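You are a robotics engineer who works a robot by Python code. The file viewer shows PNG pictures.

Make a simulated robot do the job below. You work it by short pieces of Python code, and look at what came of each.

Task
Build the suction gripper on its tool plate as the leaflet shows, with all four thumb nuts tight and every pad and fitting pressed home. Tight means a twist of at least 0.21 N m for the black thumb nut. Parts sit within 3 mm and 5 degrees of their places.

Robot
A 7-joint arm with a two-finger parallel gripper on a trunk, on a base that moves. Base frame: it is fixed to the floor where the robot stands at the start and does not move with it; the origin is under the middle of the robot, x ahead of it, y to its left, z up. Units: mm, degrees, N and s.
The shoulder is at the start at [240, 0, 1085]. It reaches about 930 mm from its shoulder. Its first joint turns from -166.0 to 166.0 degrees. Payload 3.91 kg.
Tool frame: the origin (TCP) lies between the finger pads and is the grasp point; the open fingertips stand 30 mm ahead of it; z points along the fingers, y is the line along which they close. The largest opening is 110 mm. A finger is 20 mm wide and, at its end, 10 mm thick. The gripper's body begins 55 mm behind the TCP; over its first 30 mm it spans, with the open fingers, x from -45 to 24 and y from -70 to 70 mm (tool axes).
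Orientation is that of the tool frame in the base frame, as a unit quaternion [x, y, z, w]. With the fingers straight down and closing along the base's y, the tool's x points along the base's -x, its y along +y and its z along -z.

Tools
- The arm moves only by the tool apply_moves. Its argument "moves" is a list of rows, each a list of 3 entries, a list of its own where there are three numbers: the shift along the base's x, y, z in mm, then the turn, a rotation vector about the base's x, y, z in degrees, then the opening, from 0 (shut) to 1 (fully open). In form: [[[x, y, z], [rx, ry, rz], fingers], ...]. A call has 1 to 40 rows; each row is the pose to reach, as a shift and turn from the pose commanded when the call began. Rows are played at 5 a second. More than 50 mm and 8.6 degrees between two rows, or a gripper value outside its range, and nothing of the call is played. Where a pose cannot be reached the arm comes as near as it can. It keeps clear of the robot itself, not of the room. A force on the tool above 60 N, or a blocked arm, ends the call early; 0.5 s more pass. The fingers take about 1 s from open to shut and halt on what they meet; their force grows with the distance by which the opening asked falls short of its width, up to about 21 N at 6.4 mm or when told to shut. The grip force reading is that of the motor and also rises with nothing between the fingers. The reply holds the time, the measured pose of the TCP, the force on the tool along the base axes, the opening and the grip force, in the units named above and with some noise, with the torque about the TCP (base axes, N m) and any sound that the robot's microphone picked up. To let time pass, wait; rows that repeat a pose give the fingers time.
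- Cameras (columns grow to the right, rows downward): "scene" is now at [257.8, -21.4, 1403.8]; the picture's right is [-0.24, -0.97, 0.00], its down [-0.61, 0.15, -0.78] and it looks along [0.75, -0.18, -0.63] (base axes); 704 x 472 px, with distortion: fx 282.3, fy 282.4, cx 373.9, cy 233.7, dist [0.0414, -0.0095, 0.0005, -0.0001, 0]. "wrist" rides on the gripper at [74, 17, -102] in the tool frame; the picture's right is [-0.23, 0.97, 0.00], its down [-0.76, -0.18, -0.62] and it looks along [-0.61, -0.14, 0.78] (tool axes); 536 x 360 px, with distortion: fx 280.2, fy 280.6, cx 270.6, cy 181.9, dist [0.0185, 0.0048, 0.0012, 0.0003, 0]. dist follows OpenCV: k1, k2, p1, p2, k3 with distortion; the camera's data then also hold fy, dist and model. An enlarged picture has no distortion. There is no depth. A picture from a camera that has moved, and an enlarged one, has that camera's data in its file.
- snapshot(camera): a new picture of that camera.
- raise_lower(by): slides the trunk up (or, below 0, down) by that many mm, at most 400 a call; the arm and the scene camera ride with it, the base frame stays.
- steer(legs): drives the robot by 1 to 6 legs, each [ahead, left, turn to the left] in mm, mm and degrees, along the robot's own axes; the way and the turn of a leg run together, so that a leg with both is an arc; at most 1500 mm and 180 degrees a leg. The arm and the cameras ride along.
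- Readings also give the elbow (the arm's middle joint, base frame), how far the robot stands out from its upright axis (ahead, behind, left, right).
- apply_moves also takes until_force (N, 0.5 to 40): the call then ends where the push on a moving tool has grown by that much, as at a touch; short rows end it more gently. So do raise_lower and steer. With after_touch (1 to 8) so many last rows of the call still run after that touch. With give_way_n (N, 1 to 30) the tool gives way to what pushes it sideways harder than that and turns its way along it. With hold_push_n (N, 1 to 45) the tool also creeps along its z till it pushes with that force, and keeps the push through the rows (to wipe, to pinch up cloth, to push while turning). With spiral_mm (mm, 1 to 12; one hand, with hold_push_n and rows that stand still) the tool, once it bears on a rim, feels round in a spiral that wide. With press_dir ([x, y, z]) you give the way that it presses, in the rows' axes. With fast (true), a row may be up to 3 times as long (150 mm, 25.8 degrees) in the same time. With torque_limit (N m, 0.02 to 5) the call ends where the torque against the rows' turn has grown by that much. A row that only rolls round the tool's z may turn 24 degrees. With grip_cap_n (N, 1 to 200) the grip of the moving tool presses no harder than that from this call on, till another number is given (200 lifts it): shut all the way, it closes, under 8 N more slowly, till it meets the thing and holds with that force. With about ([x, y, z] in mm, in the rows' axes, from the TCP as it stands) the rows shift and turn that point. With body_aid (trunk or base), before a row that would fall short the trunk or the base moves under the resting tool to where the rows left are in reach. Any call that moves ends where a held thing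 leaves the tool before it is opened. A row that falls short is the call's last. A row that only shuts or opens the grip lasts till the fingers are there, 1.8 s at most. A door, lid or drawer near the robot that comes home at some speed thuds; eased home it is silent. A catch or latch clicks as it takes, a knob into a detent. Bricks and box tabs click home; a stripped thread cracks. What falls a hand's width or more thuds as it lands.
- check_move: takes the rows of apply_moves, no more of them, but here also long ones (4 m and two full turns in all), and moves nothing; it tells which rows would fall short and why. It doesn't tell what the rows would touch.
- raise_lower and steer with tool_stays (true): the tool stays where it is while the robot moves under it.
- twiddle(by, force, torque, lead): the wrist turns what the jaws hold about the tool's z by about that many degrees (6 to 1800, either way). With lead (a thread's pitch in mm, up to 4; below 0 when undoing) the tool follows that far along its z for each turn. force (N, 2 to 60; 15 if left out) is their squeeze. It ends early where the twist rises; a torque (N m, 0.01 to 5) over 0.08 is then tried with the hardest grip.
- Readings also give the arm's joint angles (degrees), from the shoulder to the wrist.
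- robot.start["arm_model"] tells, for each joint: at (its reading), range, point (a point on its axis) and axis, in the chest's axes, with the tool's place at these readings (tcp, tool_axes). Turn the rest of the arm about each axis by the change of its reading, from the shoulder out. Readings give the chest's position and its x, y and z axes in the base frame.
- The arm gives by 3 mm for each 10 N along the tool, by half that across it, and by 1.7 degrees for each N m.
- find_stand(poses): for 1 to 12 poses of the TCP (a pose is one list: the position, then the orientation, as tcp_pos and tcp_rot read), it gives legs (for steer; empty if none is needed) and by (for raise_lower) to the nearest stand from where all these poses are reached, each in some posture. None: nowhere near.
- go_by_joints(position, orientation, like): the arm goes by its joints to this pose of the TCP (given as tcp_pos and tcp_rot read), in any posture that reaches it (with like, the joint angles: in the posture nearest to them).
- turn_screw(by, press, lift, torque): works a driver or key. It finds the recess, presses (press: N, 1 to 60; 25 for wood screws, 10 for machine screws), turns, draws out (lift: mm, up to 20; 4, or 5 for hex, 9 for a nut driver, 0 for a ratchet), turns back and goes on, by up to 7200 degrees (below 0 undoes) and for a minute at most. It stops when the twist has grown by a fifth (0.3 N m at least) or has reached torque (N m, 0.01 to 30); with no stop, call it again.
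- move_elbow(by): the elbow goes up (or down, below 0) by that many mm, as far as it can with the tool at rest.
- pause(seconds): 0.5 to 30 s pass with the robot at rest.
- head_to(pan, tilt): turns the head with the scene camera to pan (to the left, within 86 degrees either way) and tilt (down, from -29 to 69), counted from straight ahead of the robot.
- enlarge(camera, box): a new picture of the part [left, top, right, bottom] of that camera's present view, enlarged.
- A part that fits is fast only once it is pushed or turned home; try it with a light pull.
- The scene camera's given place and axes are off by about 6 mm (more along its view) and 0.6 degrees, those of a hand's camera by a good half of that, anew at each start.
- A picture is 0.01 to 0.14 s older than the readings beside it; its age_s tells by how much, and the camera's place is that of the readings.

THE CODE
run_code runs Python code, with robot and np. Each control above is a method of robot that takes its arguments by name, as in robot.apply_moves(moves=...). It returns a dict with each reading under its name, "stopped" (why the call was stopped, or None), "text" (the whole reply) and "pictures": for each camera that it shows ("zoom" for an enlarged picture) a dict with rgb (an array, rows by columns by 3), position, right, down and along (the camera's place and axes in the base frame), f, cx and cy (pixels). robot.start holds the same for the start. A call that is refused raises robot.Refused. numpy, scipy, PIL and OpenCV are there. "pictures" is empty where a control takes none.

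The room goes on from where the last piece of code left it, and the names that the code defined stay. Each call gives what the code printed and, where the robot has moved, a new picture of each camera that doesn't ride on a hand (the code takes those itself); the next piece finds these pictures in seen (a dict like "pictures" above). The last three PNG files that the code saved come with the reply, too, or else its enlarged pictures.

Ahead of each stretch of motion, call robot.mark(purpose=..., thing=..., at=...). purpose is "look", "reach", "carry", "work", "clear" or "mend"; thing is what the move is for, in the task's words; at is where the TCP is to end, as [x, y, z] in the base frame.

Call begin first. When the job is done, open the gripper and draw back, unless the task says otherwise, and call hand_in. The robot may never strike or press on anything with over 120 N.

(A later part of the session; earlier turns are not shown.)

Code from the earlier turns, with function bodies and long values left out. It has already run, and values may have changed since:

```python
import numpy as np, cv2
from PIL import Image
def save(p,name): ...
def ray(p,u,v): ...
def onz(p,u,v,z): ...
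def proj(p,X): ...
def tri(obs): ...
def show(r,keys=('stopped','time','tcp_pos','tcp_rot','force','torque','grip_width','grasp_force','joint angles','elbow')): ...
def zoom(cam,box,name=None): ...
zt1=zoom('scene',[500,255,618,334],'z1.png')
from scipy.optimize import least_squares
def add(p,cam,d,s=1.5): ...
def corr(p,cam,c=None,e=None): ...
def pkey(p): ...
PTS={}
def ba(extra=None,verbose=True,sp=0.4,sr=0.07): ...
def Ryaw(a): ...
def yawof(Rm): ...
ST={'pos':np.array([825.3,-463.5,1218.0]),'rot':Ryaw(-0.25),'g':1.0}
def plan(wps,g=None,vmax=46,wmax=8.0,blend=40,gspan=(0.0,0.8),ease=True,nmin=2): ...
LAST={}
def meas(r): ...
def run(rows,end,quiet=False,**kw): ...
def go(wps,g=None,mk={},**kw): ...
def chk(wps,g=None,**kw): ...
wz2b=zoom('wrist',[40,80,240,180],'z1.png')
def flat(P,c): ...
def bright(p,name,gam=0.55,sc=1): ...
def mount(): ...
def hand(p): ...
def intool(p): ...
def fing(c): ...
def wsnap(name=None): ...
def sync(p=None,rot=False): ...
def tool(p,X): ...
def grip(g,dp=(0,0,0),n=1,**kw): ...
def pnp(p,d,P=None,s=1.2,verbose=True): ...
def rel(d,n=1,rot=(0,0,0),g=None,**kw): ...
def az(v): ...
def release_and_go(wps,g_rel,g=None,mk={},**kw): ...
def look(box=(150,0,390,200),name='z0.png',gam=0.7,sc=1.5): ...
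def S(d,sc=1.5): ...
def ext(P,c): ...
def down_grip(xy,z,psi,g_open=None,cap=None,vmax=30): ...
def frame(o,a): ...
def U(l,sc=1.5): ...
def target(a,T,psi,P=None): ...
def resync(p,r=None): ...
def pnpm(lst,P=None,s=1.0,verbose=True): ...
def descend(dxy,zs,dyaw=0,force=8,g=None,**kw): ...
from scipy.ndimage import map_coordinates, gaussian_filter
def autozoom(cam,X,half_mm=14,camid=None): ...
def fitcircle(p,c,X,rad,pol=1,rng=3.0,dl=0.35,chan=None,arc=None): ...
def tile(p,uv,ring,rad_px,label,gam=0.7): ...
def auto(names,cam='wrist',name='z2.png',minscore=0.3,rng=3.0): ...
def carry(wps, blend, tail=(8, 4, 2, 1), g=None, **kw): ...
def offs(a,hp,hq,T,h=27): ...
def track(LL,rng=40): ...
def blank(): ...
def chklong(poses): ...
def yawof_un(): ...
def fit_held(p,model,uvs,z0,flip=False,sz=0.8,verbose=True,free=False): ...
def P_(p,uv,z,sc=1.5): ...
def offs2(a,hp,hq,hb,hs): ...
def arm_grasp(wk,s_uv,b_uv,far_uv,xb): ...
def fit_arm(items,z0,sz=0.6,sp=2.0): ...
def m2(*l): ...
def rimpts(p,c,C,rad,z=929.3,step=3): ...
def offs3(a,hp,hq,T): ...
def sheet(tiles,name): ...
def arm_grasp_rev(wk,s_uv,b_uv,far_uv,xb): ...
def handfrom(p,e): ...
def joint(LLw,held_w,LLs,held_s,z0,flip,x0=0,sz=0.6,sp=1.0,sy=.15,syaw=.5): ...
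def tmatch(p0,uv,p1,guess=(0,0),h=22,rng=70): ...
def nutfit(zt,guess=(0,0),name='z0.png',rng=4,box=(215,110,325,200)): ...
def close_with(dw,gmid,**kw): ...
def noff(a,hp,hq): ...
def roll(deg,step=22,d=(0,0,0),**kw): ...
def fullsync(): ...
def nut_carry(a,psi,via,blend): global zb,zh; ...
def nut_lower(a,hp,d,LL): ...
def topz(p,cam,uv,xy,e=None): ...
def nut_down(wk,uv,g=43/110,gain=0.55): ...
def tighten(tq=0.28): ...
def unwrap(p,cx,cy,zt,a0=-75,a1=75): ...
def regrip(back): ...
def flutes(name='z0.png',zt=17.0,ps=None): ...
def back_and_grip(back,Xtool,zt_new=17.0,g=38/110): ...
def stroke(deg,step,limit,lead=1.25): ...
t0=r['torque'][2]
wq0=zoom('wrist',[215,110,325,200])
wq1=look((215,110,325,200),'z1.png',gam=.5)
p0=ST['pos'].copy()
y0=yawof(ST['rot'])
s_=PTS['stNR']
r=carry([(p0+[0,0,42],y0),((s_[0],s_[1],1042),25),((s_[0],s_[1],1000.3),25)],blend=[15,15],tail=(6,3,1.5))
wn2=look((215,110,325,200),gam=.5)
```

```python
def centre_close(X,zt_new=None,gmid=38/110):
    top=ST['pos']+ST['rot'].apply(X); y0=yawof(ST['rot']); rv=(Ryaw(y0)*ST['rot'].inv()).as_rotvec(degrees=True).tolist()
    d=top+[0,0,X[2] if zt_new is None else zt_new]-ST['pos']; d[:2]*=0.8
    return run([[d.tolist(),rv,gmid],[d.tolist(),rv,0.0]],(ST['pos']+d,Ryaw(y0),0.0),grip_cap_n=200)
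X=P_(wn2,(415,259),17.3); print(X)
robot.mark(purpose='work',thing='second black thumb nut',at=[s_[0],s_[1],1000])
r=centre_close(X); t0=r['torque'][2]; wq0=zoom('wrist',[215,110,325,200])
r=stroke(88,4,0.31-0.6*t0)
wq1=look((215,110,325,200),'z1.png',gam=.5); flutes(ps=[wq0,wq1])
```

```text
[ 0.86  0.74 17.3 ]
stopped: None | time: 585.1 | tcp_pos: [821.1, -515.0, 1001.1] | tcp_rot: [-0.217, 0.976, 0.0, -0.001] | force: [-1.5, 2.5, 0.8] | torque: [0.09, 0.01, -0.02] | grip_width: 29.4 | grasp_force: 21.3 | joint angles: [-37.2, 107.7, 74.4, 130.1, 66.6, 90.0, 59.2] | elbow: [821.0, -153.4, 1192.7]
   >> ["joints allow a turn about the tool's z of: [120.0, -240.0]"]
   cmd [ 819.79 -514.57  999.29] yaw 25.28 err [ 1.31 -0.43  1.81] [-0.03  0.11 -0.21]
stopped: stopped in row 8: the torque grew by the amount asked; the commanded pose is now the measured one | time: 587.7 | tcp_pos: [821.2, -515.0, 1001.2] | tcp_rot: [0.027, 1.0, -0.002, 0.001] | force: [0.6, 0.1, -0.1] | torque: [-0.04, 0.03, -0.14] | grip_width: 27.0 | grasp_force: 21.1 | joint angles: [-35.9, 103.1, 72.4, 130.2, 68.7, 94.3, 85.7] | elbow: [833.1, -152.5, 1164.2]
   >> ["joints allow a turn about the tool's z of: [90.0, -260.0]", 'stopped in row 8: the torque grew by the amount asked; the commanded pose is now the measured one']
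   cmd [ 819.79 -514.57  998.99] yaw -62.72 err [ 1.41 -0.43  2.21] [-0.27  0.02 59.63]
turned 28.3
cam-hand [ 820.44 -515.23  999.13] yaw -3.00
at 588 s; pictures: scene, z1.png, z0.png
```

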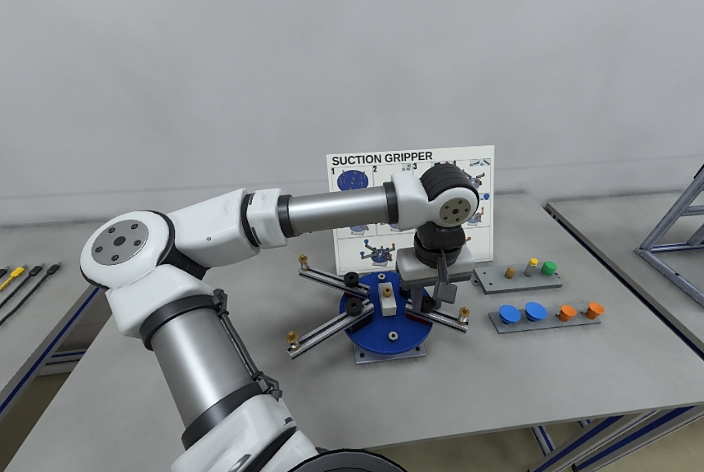

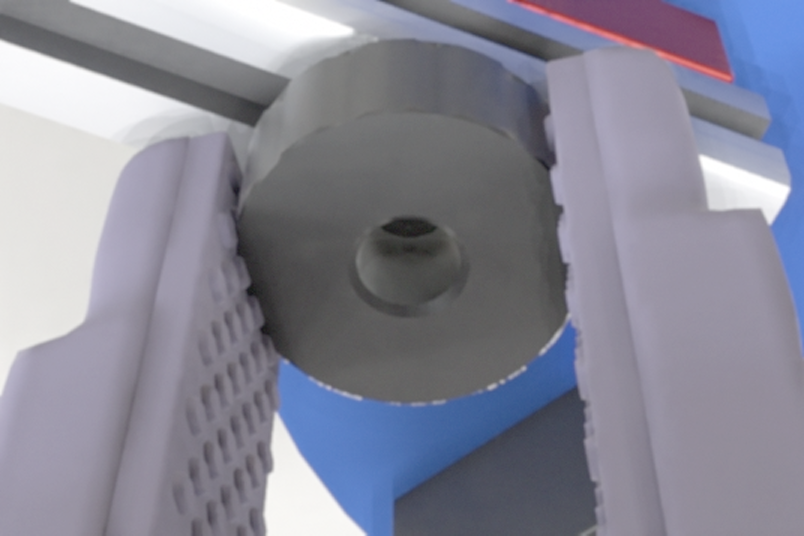

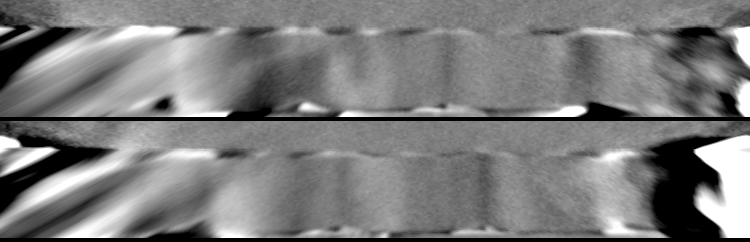

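```python
p0=ST['pos'].copy(); y0=yawof(ST['rot']); s_=PTS['stFR']
ST['pos']=np.array([820.5,-515.0,1000.2]); p0=ST['pos'].copy()
robot.mark(purpose='clear',thing='second black thumb nut',at=(p0+[0,0,40]).tolist())
r=grip(46/110)
robot.mark(purpose='reach',thing='first black thumb nut',at=[s_[0],s_[1],1013.5])
r=carry([(p0+[0,0,44],y0),((s_[0],s_[1],1046),22),((s_[0],s_[1],1013.5),22)],blend=[14,12],tail=(6,3,1.5))
fullsync(); ST['g']=46/110
wn2=look((215,110,325,200),gam=.5)
```

```text
stopped: None | time: 588.5 | tcp_pos: [821.1, -515.0, 1001.2] | tcp_rot: [0.022, 1.0, -0.002, 0.001] | force: [0.5, -0.2, 0.2] | torque: [0.01, 0.01, -0.02] | grip_width: 46.2 | grasp_force: 0.0 | joint angles: [-35.9, 103.2, 72.4, 130.2, 68.7, 94.2, 85.3] | elbow: [832.2, -154.5, 1162.6]
   >> ['mean force: [-0.06, 0.09, 0.23]', "joints allow a turn about the tool's z of: [90.0, -260.0]"]
   cmd [ 820.5 -515.  1000.2] yaw -3.00 err [0.6 0.  1. ] [-0.23 -0.11  0.48]
stopped: None | time: 590.6 | tcp_pos: [893.7, -522.0, 1013.4] | tcp_rot: [-0.193, 0.981, -0.002, 0.002] | force: [0.0, -0.4, 0.3] | torque: [0.01, -0.02, 0.0] | grip_width: 46.2 | grasp_force: 0.0 | joint angles: [-34.5, 106.6, 76.7, 117.5, 69.4, 93.3, 71.9] | elbow: [832.8, -165.8, 1185.1]
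   >> ["joints allow a turn about the tool's z of: [100.0, -250.0]"]
   cmd [ 894.92 -523.35 1013.5 ] yaw 22.00 err [-1.22  1.35 -0.1 ] [-0.18 -0.27  0.26]
sync [ 893.33 -521.87 1012.88] 22.311743542531385 [-0.17 -0.28  0.  ]
cam-hand [ 892.97 -521.74 1012.36] yaw 22.36
at 591 s; pictures: scene, z0.png
```

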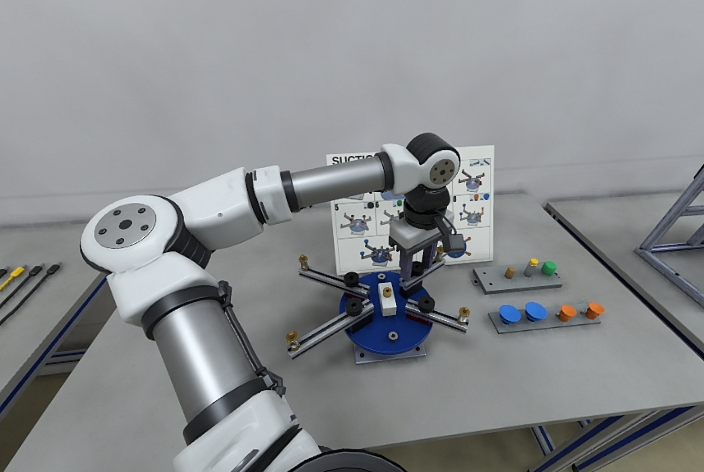

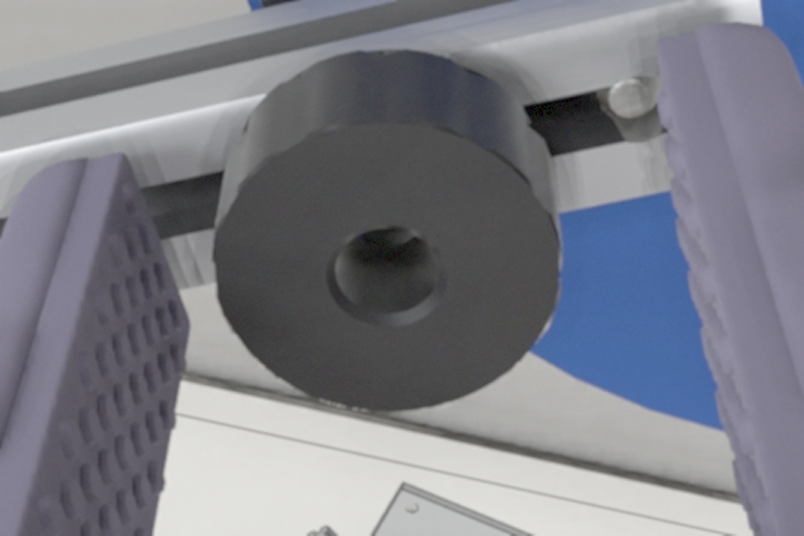

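```python
X=P_(wn2,(387,276),17.0); print(X)
robot.mark(purpose='work',thing='first black thumb nut',at=[s_[0],s_[1],1013])
r=centre_close(X); t0=r['torque'][2]; wq0=zoom('wrist',[215,110,325,200])
r=stroke(80,4,0.31-0.6*t0)
wq1=look((215,110,325,200),'z1.png',gam=.5); flutes(ps=[wq0,wq1])
st=zoom('scene',[465,250,610,345]); save(st,'z2.png')
```

```text
[-0.08 -1.91 17.  ]
stopped: None | time: 591.5 | tcp_pos: [894.8, -523.1, 1014.0] | tcp_rot: [-0.192, 0.981, -0.001, -0.002] | force: [-2.5, 0.9, 0.4] | torque: [0.02, -0.02, 0.02] | grip_width: 28.7 | grasp_force: 21.2 | joint angles: [-34.1, 106.6, 77.0, 116.9, 69.2, 93.6, 72.1] | elbow: [836.6, -167.3, 1187.0]
   >> ["joints allow a turn about the tool's z of: [100.0, -250.0]"]
   cmd [ 894.04 -523.3  1012.89] yaw 22.31 err [0.76 0.2  1.11] [-0.16  0.2  -0.16]
stopped: stopped in row 7: the torque grew by the amount asked; the commanded pose is now the measured one | time: 593.7 | tcp_pos: [896.2, -523.4, 1014.1] | tcp_rot: [-0.017, 1.0, 0.003, -0.003] | force: [0.1, 0.3, 0.2] | torque: [-0.01, 0.0, -0.14] | grip_width: 27.1 | grasp_force: 20.6 | joint angles: [-33.2, 104.1, 75.6, 116.6, 70.6, 96.5, 91.6] | elbow: [842.2, -170.0, 1167.3]
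   >> ["joints allow a turn about the tool's z of: [80.0, -270.0]", 'stopped in row 7: the torque grew by the amount asked; the commanded pose is now the measured one']
   cmd [ 894.04 -523.3  1012.61] yaw -57.69 err [ 2.16 -0.1   1.49] [ 0.49  0.14 59.64]
turned 20.3
cam-hand [ 896.09 -522.83 1013.37] yaw 1.92
at 594 s; pictures: scene, z1.png, z0.png, z2.png
```

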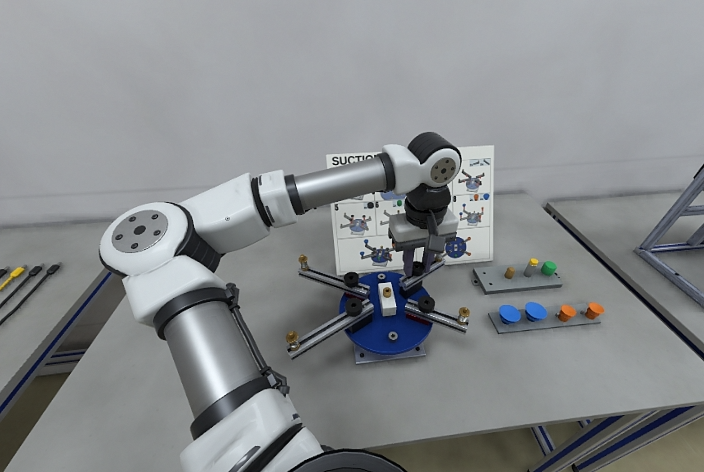

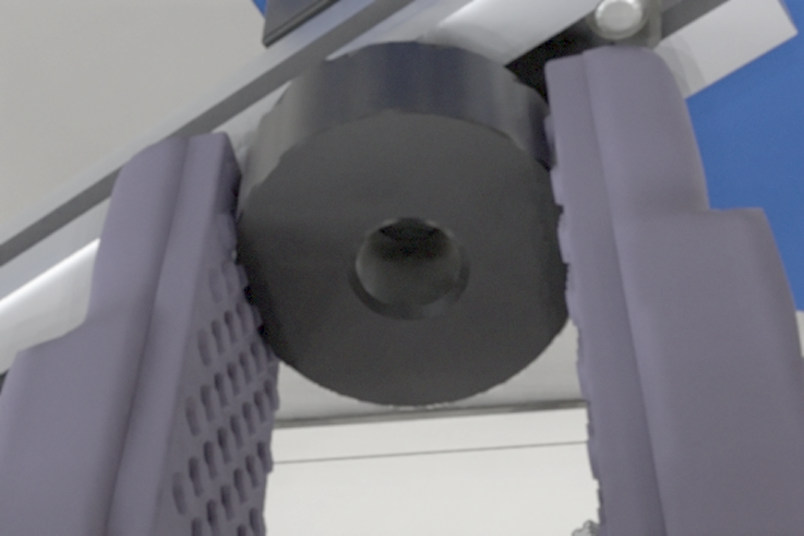

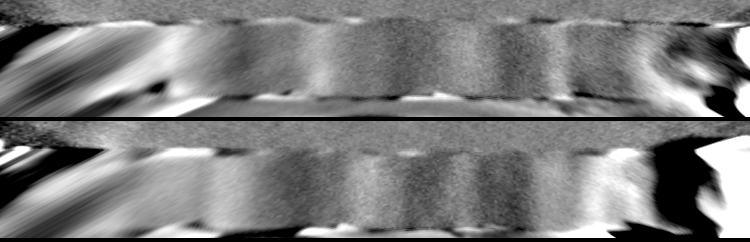

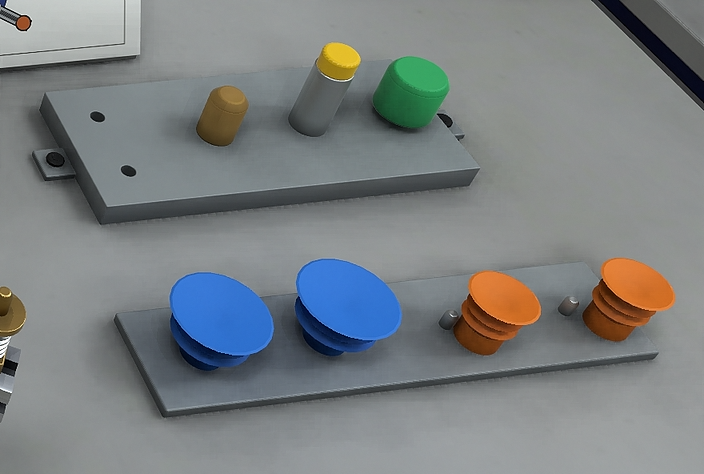

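```python
add(st,'s',dict(Btop=(232,96),Ytop=(342,54),Gtop=(420,73),B1=(222,313),B2=(349,300),O1=(505,298),O2=(638,284),th1=(97,117),th2=(128,171)),1.5)
_=ba(ext,verbose=False,sp=1.0,sr=0.08)
for k in ['Btop','Ytop','Gtop','B1','B2','O1','O2']: print(k,PTS[k])
fullsync(); ST['g']=0; p0=ST['pos'].copy(); y0=yawof(ST['rot']); g_=PTS['Gtop']; psi=45; ST['psi']=y0
wps=[(p0+[0,0,62],y0),((g_[0]-10,g_[1]+90,1065),psi-5),((g_[0],g_[1],990),psi),((g_[0],g_[1],950),psi)]
_=chklong(wps+[((g_[0],g_[1],898),psi),((g_[0],g_[1],1000),psi),((796,-447,1072),10),((796,-447,972),10)])
if 'every row' in _['text']:
    robot.mark(purpose='clear',thing='first black thumb nut',at=(p0+[0,0,50]).tolist())
    r=grip(46/110)
    robot.mark(purpose='reach',thing='green fitting',at=[g_[0],g_[1],899])
    r=go(wps,blend=[22,60,15])
    wk=look((190,20,430,200),gam=.9)
    sk=zoom('scene',[465,235,585,310]); save(sk,'z1.png')
```

```text
Btop [ 927.93 -790.42  889.28]
Ytop [ 921.53 -838.27  912.46]
Gtop [ 913.77 -883.5   895.22]
B1 [ 820.3  -714.64  883.93]
B2 [ 813.5  -772.17  883.93]
O1 [ 798.25 -837.96  884.17]
O2 [ 790.51 -899.46  884.17]
sync [ 896.15 -523.12 1013.74] 1.9349578256348705 [0.33 0.27 0.  ]
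every row is in reach
stopped: None | time: 594.2 | tcp_pos: [896.2, -523.3, 1014.0] | tcp_rot: [-0.021, 1.0, 0.002, -0.003] | force: [0.3, -0.2, -0.5] | torque: [0.0, 0.02, 0.01] | grip_width: 46.2 | grasp_force: 0.1 | joint angles: [-33.2, 104.1, 75.6, 116.6, 70.6, 96.4, 91.2] | elbow: [840.4, -172.5, 1168.0]
   >> ['mean force: [-0.11, 0.25, 0.11]', "joints allow a turn about the tool's z of: [80.0, -270.0]"]
   cmd [ 896.15 -523.12 1013.74] yaw 1.93 err [ 0.05 -0.18  0.26] [-0.11  0.08  0.47]
stopped: None | time: 597.0 | tcp_pos: [912.9, -884.3, 951.1] | tcp_rot: [-0.385, 0.923, 0.001, -0.002] | force: [0.0, -0.3, 1.1] | torque: [-0.03, 0.02, -0.04] | grip_width: 46.2 | grasp_force: 0.0 | joint angles: [29.2, 102.1, 98.5, 52.3, 75.0, 90.9, 53.8] | elbow: [820.5, -531.7, 1146.5]
   >> ["joints allow a turn about the tool's z of: [120.0, -230.0]"]
   cmd [ 913.77 -883.5   950.  ] yaw 45.00 err [-0.87 -0.8   1.1 ] [0.02 0.26 0.28]
cam-hand [ 912.61 -883.49  951.21] yaw 45.31
at 597 s; pictures: scene, z0.png, z1.png
```

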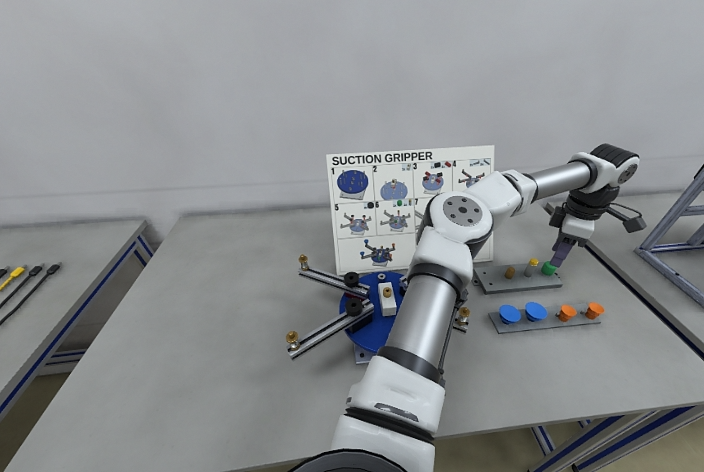

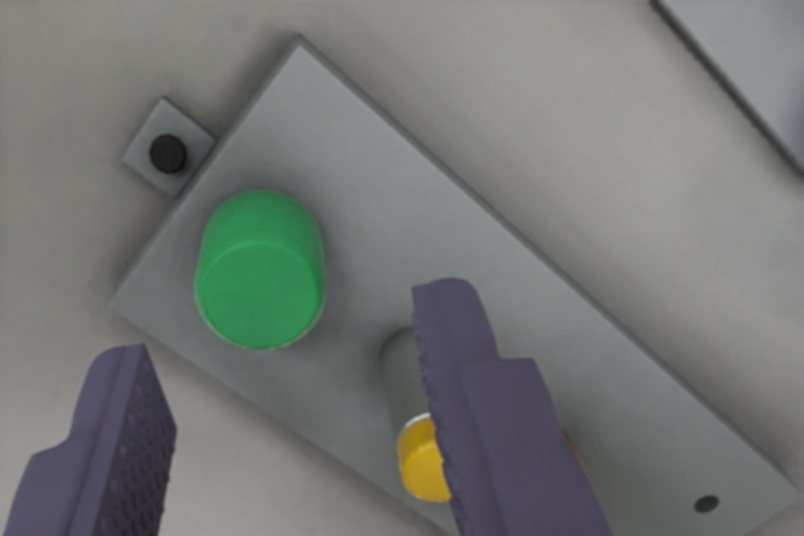

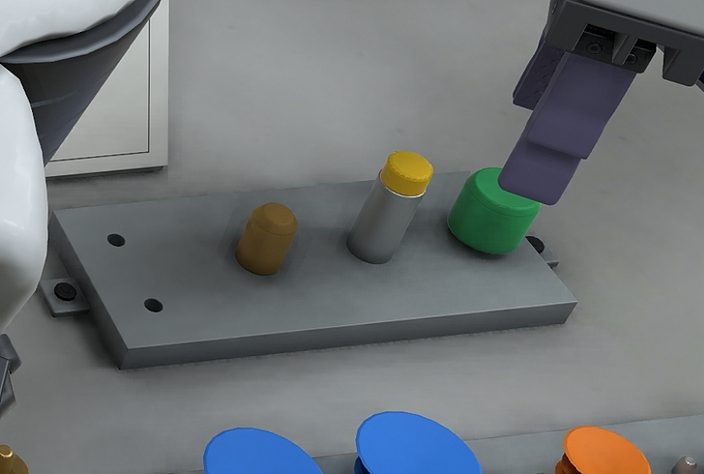

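```python
def mask_of(p,col):
    a=p['rgb'].astype(float); a=gaussian_filter(a,(0.6,0.6,0)); s=a.sum(2)+20
    if col=='g': v=(a[...,1]-a[...,0])/s; th=0.12
    if col=='y': v=(a[...,0]-a[...,2])/s; th=0.18
    if col=='br': v=(a[...,0]-a[...,2])/s; th=0.12
    if col=='b': v=(a[...,2]-a[...,0])/s; th=0.17
    if col=='o': v=(a[...,0]-a[...,2])/s; th=0.22
    return v,th
def contour(p,col,seed):
    v,th=mask_of(p,col); k=3
    V=cv2.resize(v.astype(np.float32),None,fx=k,fy=k,interpolation=cv2.INTER_LINEAR); m=(V>th).astype(np.uint8)
    n,lab=cv2.connectedComponents(m); l=lab[int(seed[1]*k),int(seed[0]*k)]; assert l>0
    c=max(cv2.findContours((lab==l).astype(np.uint8),cv2.RETR_EXTERNAL,cv2.CHAIN_APPROX_NONE)[0],key=len)[:,0].astype(float)
    return (c+.5)/k-.5
TH=np.linspace(0,2*np.pi,72,endpoint=False)
def revolve(prof,x,y): return np.concatenate([np.c_[x+r_*np.cos(TH),y+r_*np.sin(TH),0*TH+z_] for r_,z_ in prof])
def support(P,angs): return (P@np.array([np.cos(np.radians(angs)),np.sin(np.radians(angs))])).max(0)
wg=look((225,60,315,150),'z0.png',gam=.9)
ALL=np.arange(0,360,10)
views=[(corr(wg,'w'),contour(wg,'g',proj(corr(wg,'w'),PTS['Gtop'])[0]),ALL),(corr(st,'s'),contour(st,'g',(415,85)),ALL),(corr(zt1,'s'),contour(zt1,'g',(535,160)),ALL),(corr(wz2b,'w'),contour(wz2b,'g',(100,180)),ALL)]
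def res(x):
    r_,zt_,zb_,b=x[2:6]; out=[]
    for i,(c,ct,an) in enumerate(views):
        o=x[6+3*i:9+3*i]
        P=revolve([(r_-b,zt_+o[2]),(r_-0.3*b,zt_-0.3*b+o[2]),(r_,zt_-b+o[2]),(r_,zb_+o[2])],x[0]+o[0],x[1]+o[1])
        out+=[(support(proj(c,P),an)-support(ct,an))/1.5,o/0.8]
    return np.concatenate(out)
so=least_squares(res,[*PTS['Gtop'][:2],14,895,866,2]+[0]*12,loss='soft_l1'); print(so.x,so.cost)
```

```text
cam-hand [ 912.61 -883.49  951.21] yaw 45.31
[ 916.83 -888.6    13.67  893.15  867.34    4.2     0.11    1.     -0.03   -0.27   -0.02   -0.06   -0.58   -0.18    0.08    0.99   -0.49   -0.  ] 7.239235427059587
at 597 s; pictures: z0.png
```

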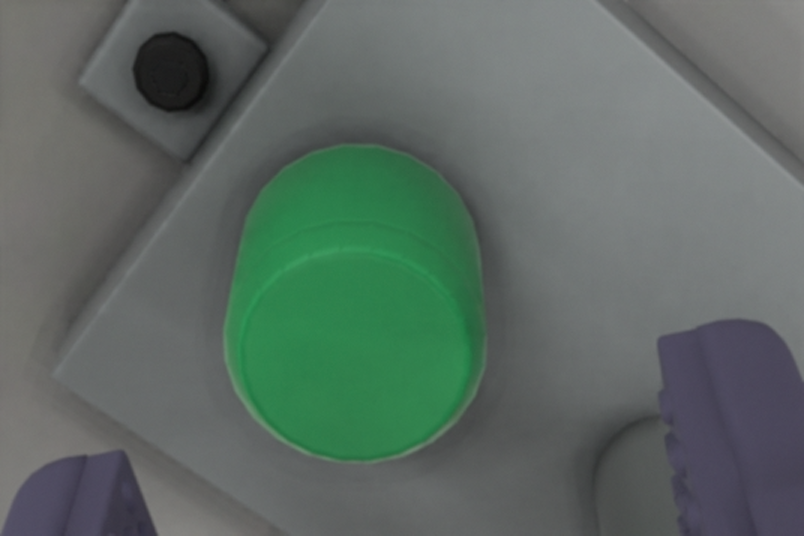

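```python
GP=[(13.67-4.2,0),(13.67-1.26,-1.26),(13.67,-4.2),(13.67,-25.8)]
print(onz(corr(wg,'w'),*U([(357,353)])[0],892.8))
def part_down(c_,z,p,g,gain=0.55,zmid=None):
    cmd=ST['pos'].copy(); hpc=hand(p)[0]; hp=(hpc+np.array(LAST['r']['tcp_pos']))/2
    c_=np.array(c_[:2])+(hp-hpc)[:2]
    ST['pos']=cmd+gain*(hp-cmd); tgt=np.array([c_[0],c_[1],0]); q=ST['rot']
    zmid=zmid or z+0.62*(cmd[2]-z)
    rows,end=plan([(tgt+[0,0,zmid],q),(tgt+[0,0,z],q)],g,blend=8,vmax=20)
    for row in rows: row[2]=g
    r=run(rows,end); resync(wsnap()); ST['pos'][2]=(3*ST['pos'][2]+z)/4; print(ST['pos']); return r
def intool_fit(col,prof,ztop,angs,box=(215,90,325,220),name='z0.png',sz=0.6,seed=None,guess=(0,0)):
    p=zoom('wrist',list(box)); t=intool(p)
    sd=proj(t,[guess[0],guess[1],ztop+3])[0] if seed is None else seed
    ct=contour(p,col,sd)
    def model(x): return revolve([(r_,x[2]-z_) for r_,z_ in prof],x[0],x[1])
    def res(x): return np.concatenate([(support(proj(t,model(x)),angs)-support(ct,angs))/1.5,[(x[2]-ztop)/sz]])
    so=least_squares(res,[guess[0],guess[1],ztop],loss='soft_l1'); x=so.x
    a=cv2.resize(p['rgb'],None,fx=1.5,fy=1.5,interpolation=cv2.INTER_CUBIC)
    for u_,v_ in proj(t,model(x))[::2]: cv2.circle(a,(int(round(1.5*u_+.25)),int(round(1.5*v_+.25))),1,(255,0,0),-1)
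    Image.fromarray(a).save(name); print('in tool',x,'rms',np.sqrt(np.mean(so.fun**2)).round(2)); return p,x
r=part_down((916.9,-887.6),898.5,wg,42/110)
wq,X=intool_fit('g',GP,ST['pos'][2]-893.1,ALL)
```

```text
[ 915.88 -887.76  892.8 ]
stopped: None | time: 598.4 | tcp_pos: [916.8, -888.3, 898.4] | tcp_rot: [-0.385, 0.923, -0.001, 0.001] | force: [0.0, 0.7, 0.3] | torque: [0.0, 0.02, 0.02] | grip_width: 41.9 | grasp_force: 0.0 | joint angles: [29.6, 98.0, 100.5, 52.0, 77.4, 86.7, 54.0] | elbow: [823.4, -540.6, 1116.6]
   >> ["joints allow a turn about the tool's z of: [110.0, -230.0]"]
   cmd [ 917.05 -888.01  898.5 ] yaw 45.00 err [-0.25 -0.29 -0.1 ] [-0.06 -0.15  0.28]
[ 917.14 -888.4   898.34]
in tool [0.18 0.45 4.84] rms 0.55
at 598 s; pictures: scene, z0.png
```

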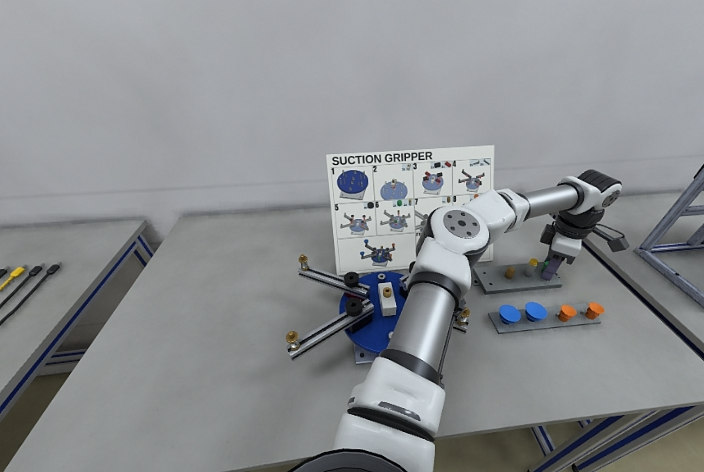

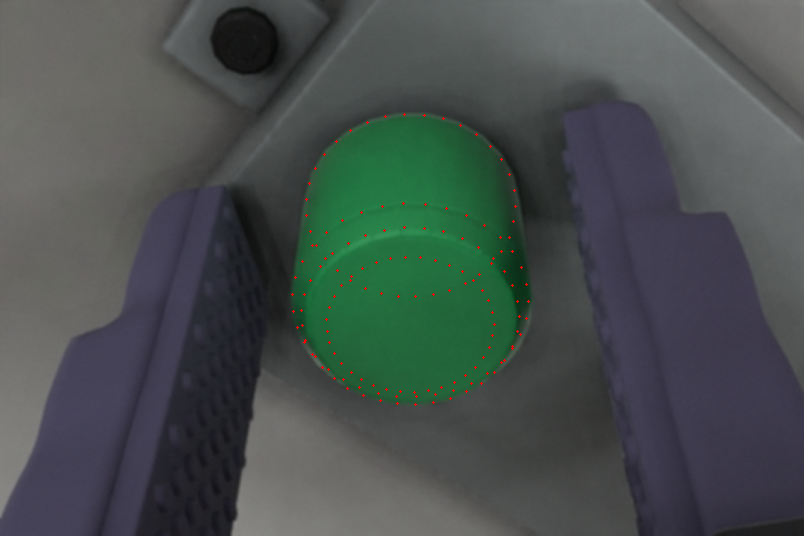

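```python
import inspect
print(ST)
print({k:np.round(v,1) for k,v in PTS.items()})
p=wsnap(); save(p['rgb'],'w.png') if False else None
```

```text
{'pos': array([ 917.14, -888.4 ,  898.34]), 'rot': Rotation.from_matrix(array([[-0.71, -0.71,  0.  ],
                            [-0.71,  0.71,  0.  ],
                            [-0.  ,  0.  , -1.  ]])), 'g': 0.38181818181818183, 'psi': np.float64(1.9349578256348705)}
{'B1': array([ 820.3, -714.6,  883.9]), 'B2': array([ 813.5, -772.2,  883.9]), 'Btop': array([ 927.9, -790.4,  889.3]), 'Gtop': array([ 913.8, -883.5,  895.2]), 'O1': array([ 798.3, -838. ,  884.2]), 'O2': array([ 790.5, -899.5,  884.2]), 'Sc1': array([ 846.8, -452.7,  940.6]), 'Sc2': array([ 883. , -457. ,  940.6]), 'Sf': array([ 934.6, -462.7,  940.5]), 'Sn': array([ 795.8, -446.9,  940.5]), 'Wport': array([ 933.4, -736. ,  901.3]), 'Ytop': array([ 921.5, -838.3,  912.5]), 'nutA': array([854.6, -58. , 868.6]), 'nutB': array([ 795.4, -149.5,  868.6]), 'nutC': array([1191.5, -297.9,  868.6]), 'pFL': array([ 896.2, -413. ,  960.6]), 'pFR': array([ 885.7, -502.6,  974.5]), 'pNL': array([ 844.5, -407.2,  974.5]), 'pNR': array([ 834.3, -496.5,  960.6]), 'stFL': array([ 909.6, -394.7,  972.6]), 'stFR': array([ 894.9, -523.3,  986.4]), 'stNL': array([ 835.5, -386.1,  986.4]), 'stNR': array([ 820.5, -514.9,  972.6]), 'L1t': array([1012.5,   54.6,  906.7]), 'L2t': array([1247.6,   35.7,  906.7]), 'aFt': array([1312.4, -273.7,  906.7]), 'aNb': array([777.8, -55.6, 868.5]), 'aNs': array([766.9, -75.9, 868.5]), 'aNt': array([807.5,   2.3, 906.7]), 'k1b': array([ 894. , -129.6,  877.1]), 'k1s': array([ 912.3, -143.4,  877.1]), 'nutD': array([1125.2, -117.9,  868.6]), 'r1b': array([1198. , -173. ,  860.3]), 'r1s': array([1218.3, -184.4,  860.3]), 'r2b': array([957.7,  62.1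, 860.3]), 'r2s': array([958.2,  39. , 860.3]), 'Wp': array([ 865.2, -454.8,  978.6]), 'k2b': array([ 702.4, -647.6,  877.1]), 'k2c1': array([ 712.1, -615.2,  877.1]), 'k2c2': array([ 728.2, -625.8,  877.1]), 'k2c3': array([ 687.8, -651.9,  850.1]), 'k2c4': array([ 688. , -651.7,  877.1]), 'k2c5': array([ 704. , -662.6,  877.1]), 'k2s': array([ 714.9, -628.6,  877.1]), 'h1c2': array([ 889.2, -490.9, 1018.6]), 'h1c5': array([ 906.6, -531.6, 1018.6]), 'h1s': array([ 884.2, -503.6, 1018.6]), 'h2b': array([ 836.8, -388.2, 1016.5]), 'h2c': array([ 841. , -373.6, 1016.4]), 'h3c': array([ 899. , -426.8,  988.3]), 'h3d': array([ 883.2, -415.3,  988.3]), 'h3s': array([ 897. , -413.3,  988.3]), 'h4c': array([ 833. , -481.7,  986.9]), 'h4d': array([ 848.8, -493.3,  986.9]), 'a1sl': array([ 837.5, -487. ,  995.6]), 'a1sr': array([ 842.4, -490.5,  995.5])}
at 598 s; pictures: none, as the robot has not moved
```

```python
p=wsnap(); bright(p,'w.png',0.7,1.5)
s=robot.snapshot(camera='scene')['pictures']['scene']; bright(s,'s.png',0.8,1.5)
print(LAST['r']['text'])
```

```text
time: 598.4
tcp_pos: [916.8, -888.3, 898.4]
tcp_rot: [-0.385, 0.923, -0.001, 0.001]
force: [0.0, 0.7, 0.3]
torque: [0.0, 0.02, 0.02]
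grip_width: 41.9
grasp_force: 0.0
joint angles: [29.6, 98.0, 100.5, 52.0, 77.4, 86.7, 54.0]
elbow: [823.4, -540.6, 1116.6]
joints allow a turn about the tool's z of: [110.0, -230.0]
trunk travel left (down, up): [-587.0, 95.0]
robot x, y, heading: [287.7, -332.3, -0.5]
stands out: [684.0, 340.0, 340.0, 618.0]
chest position: [430.6, -330.9, 1071.9]
chest axes: [[1.0, -0.0029, 0.0], [0.0029, 1.0, 0.0], [0.0, 0.0, 1.0]]
head pan, tilt: [-13.7, 39.1]
at 598 s; pictures: w.png, s.png
```

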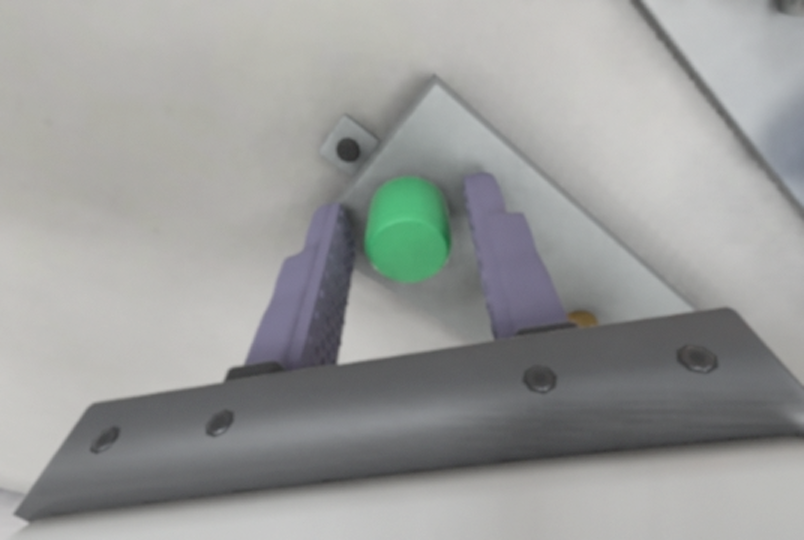

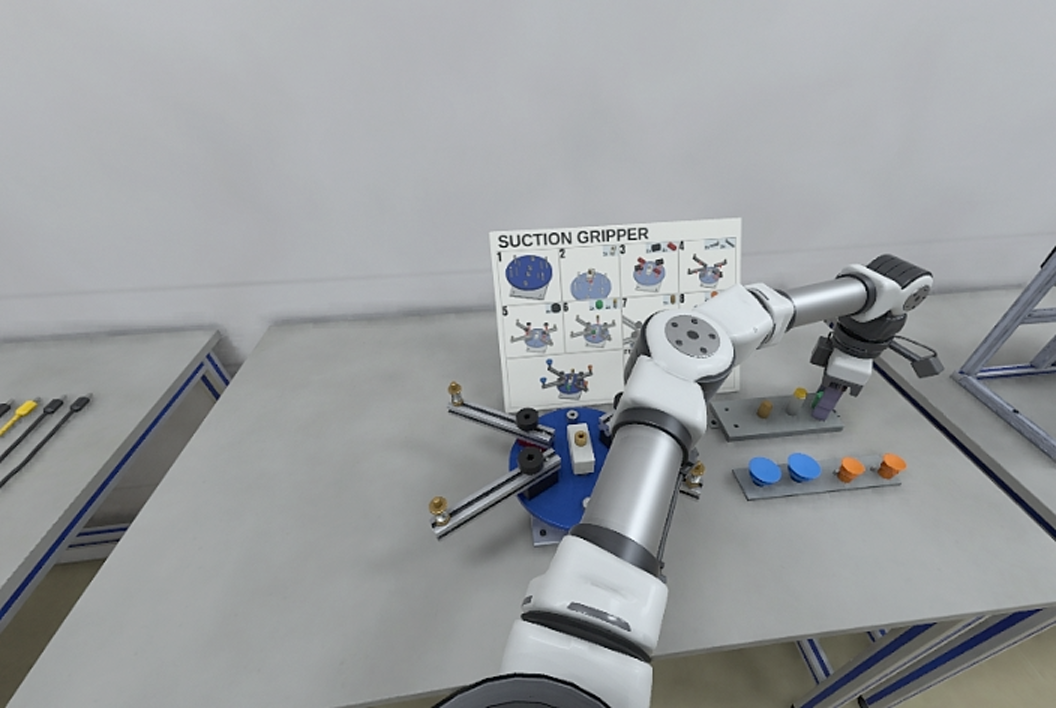

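```python
robot.mark(purpose='reach',thing='green fitting',at=ST['pos'].tolist())
r=close_with(ST['rot'].apply([0.1,0.35,0]),36/110)
p,x=intool_fit('g',GP,4.84,np.arange(0,360,10))
```

```text
stopped: None | time: 600.2 | tcp_pos: [915.5, -886.5, 898.2] | tcp_rot: [-0.386, 0.923, -0.002, 0.001] | force: [1.0, -0.2, 0.6] | torque: [0.0, 0.01, 0.01] | grip_width: 26.3 | grasp_force: 20.7 | joint angles: [29.4, 98.0, 100.5, 52.4, 77.4, 86.6, 53.7] | elbow: [827.2, -536.7, 1114.3]
   >> ["joints allow a turn about the tool's z of: [110.0, -230.0]"]
   cmd [ 916.83 -888.22  898.34] yaw 45.00 err [-1.33  1.72 -0.14] [-0.17 -0.19  0.39]
in tool [ 0.04 -0.28  4.9 ] rms 1.1
at 600 s; pictures: scene, z0.png
```

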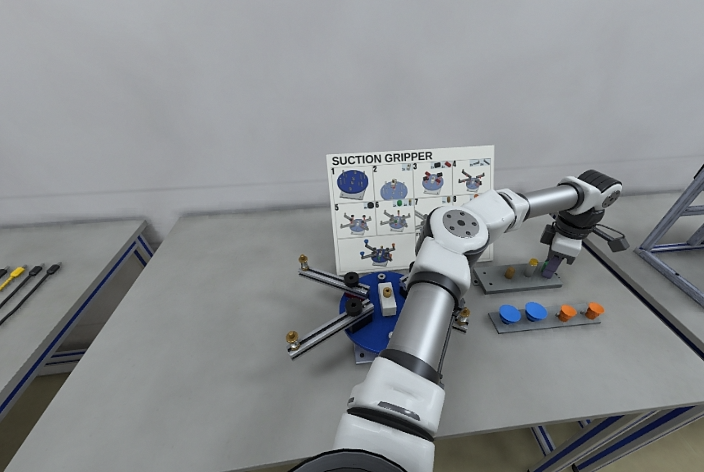

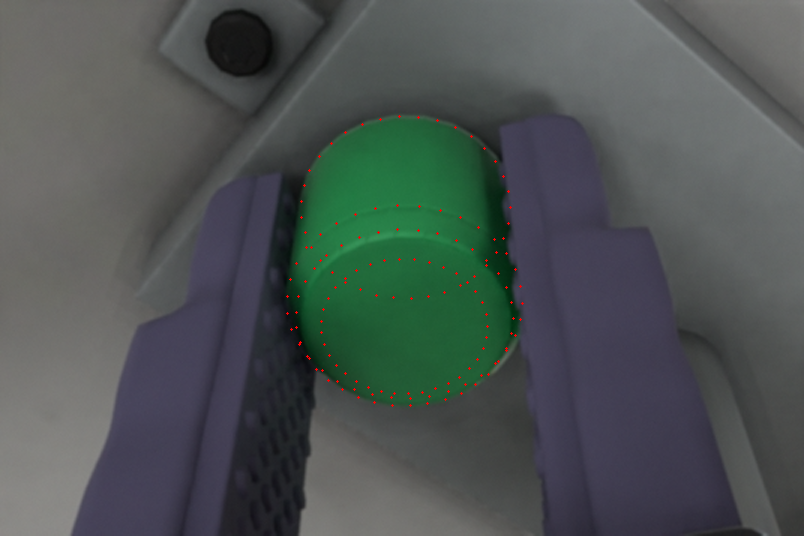

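```python
GX=x.copy(); resync(p); print(ST['pos'])
Sn=PTS['Sn']
robot.mark(purpose='carry',thing='green fitting',at=[Sn[0],Sn[1],976])
P0=ST['pos'].copy()
wps=[(P0+[0,0,60],45),((870,-720,1066),28),((Sn[0],Sn[1],1066),10),((Sn[0],Sn[1],1005),10)]
r=carry(wps,blend=[28,70,35],tail=(6,3,1.5))
p=wsnap(); bright(p,'w.png',0.7,1.5)
p1,x=intool_fit('g',GP,4.9,np.arange(0,360,10))
LL=auto(['Sn','Sf','Wp'],minscore=.5)
```

```text
[ 915.93 -887.5   898.61]
stopped: None | time: 604.3 | tcp_pos: [796.9, -447.2, 1004.1] | tcp_rot: [-0.092, 0.996, -0.001, -0.001] | force: [-0.2, 0.4, 0.0] | torque: [-0.01, 0.05, 0.0] | grip_width: 26.3 | grasp_force: 21.1 | joint angles: [-48.5, 100.1, 66.2, 138.8, 65.4, 97.2, 75.1] | elbow: [788.9, -86.5, 1149.9]
   >> ["joints allow a turn about the tool's z of: [100.0, -260.0]"]
   cmd [ 795.77 -446.85 1005.  ] yaw 10.00 err [ 1.13 -0.35 -0.9 ] [-0.12  0.1   0.55]
in tool [ 0.38 -0.79  4.95] rms 2.26
at 604 s; pictures: scene, w.png, z0.png, z2.png
```

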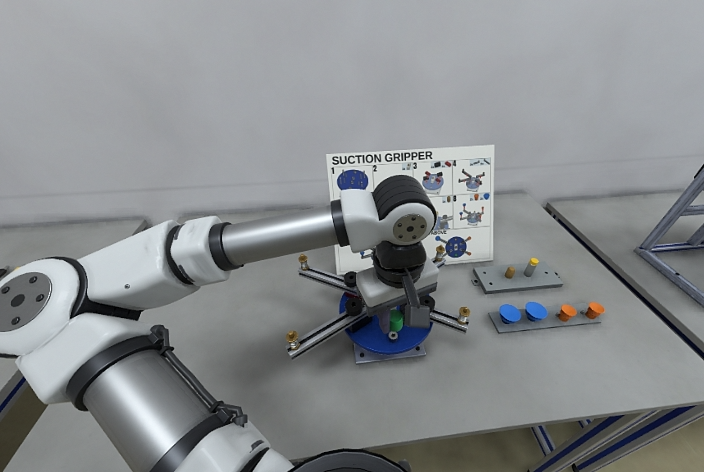

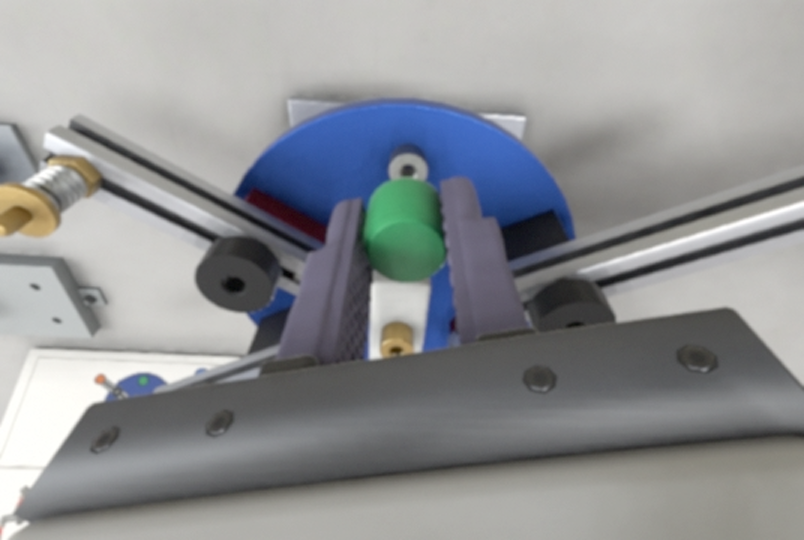

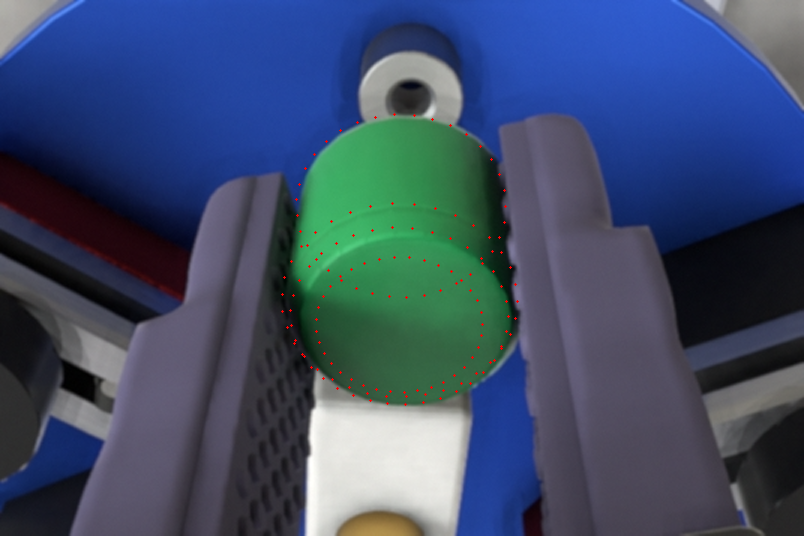

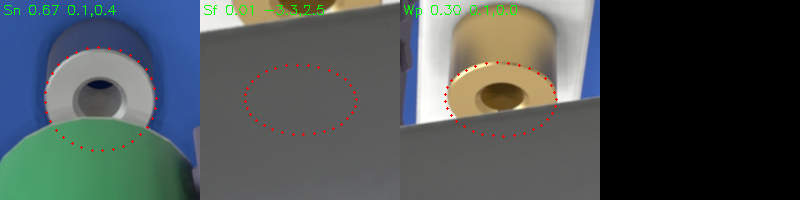

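```python
LL=auto(['Sn','Wp'],minscore=.25)
hp,hq,e=pnpm(LL)
print('read',LAST['r']['tcp_pos'],'cam',hand(LL[0][0])[0])
print('Sn in tool',hq.inv().apply(PTS['Sn']-hp))
stem=hp+hq.apply([0.04,-0.2,45]); print('stem',stem,'off',PTS['Sn']-stem,'tilt',(hq*Ryaw(yawof(hq)).inv()).as_rotvec(degrees=True))
z=zoom('scene',[360,290,440,350]); bright(z,'z1.png',0.7,1.5)
```

```text
pnp e [ 0.04 -0.22 -0.12 -0.04  0.    0.06] hand [ 796.05 -447.04 1003.78] yaw 10.76 res [-0.9 -0.   1.   0. ]
read [796.9, -447.2, 1004.1] cam [ 796.01 -446.83 1003.9 ]
Sn in tool [ 0.28  0.46 63.31]
stem [ 796.1  -447.39  958.78] off [ -0.34   0.54 -18.31] tilt [-0.19 -0.07  0.  ]
at 604 s; pictures: z2.png, z1.png
```

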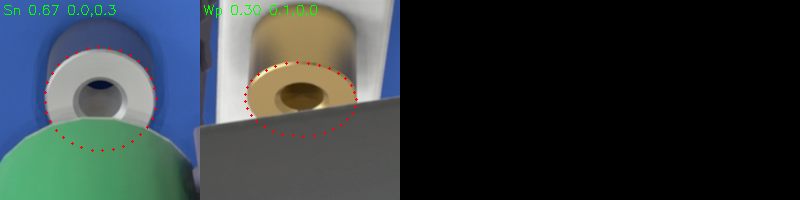

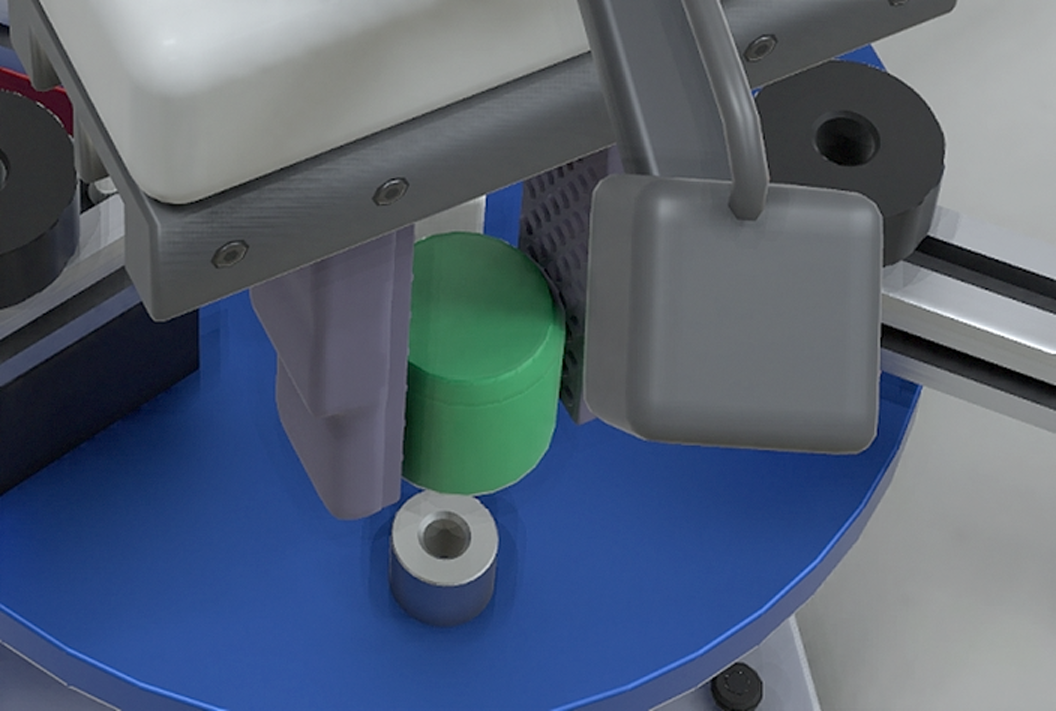

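```python
robot.mark(purpose='work',thing='green fitting',at=[795.8,-446.8,974])
r=descend((-0.3,0.4),[1000,995,991,988,986,984,982,980,978,976,974,972,970],force=7)
p=look((200,60,340,230),'z0.png'); print(hand(p)[0])
z=zoom('scene',[360,290,440,350]); bright(z,'z1.png',0.7,1.5)
```

```text
stopped: stopped in row 12: the force on the tool changed by as much as was asked; the commanded pose now lies on the row's line, as far along as the tool got | time: 607.2 | tcp_pos: [795.2, -446.8, 977.4] | tcp_rot: [-0.092, 0.996, -0.001, 0.0] | force: [0.0, -0.4, -0.3] | torque: [0.04, 0.0, 0.02] | grip_width: 26.3 | grasp_force: 20.8 | joint angles: [-48.7, 98.3, 70.6, 140.7, 69.8, 95.3, 74.8] | elbow: [793.1, -85.8, 1133.5]
   >> ["joints allow a turn about the tool's z of: [100.0, -250.0]", 'heard: snap', "stopped in row 12: the force on the tool changed by as much as was asked; the commanded pose now lies on the row's line, as far along as the tool got"]
   cmd [ 795.47 -446.45  970.  ] yaw 10.00 err [-0.27 -0.35  7.4 ] [-0.11 -0.01  0.55]
cam-hand [ 796.39 -447.3   976.28] yaw 10.79
[ 796.39 -447.3   976.28]
at 607 s; pictures: scene, z0.png, z1.png
```

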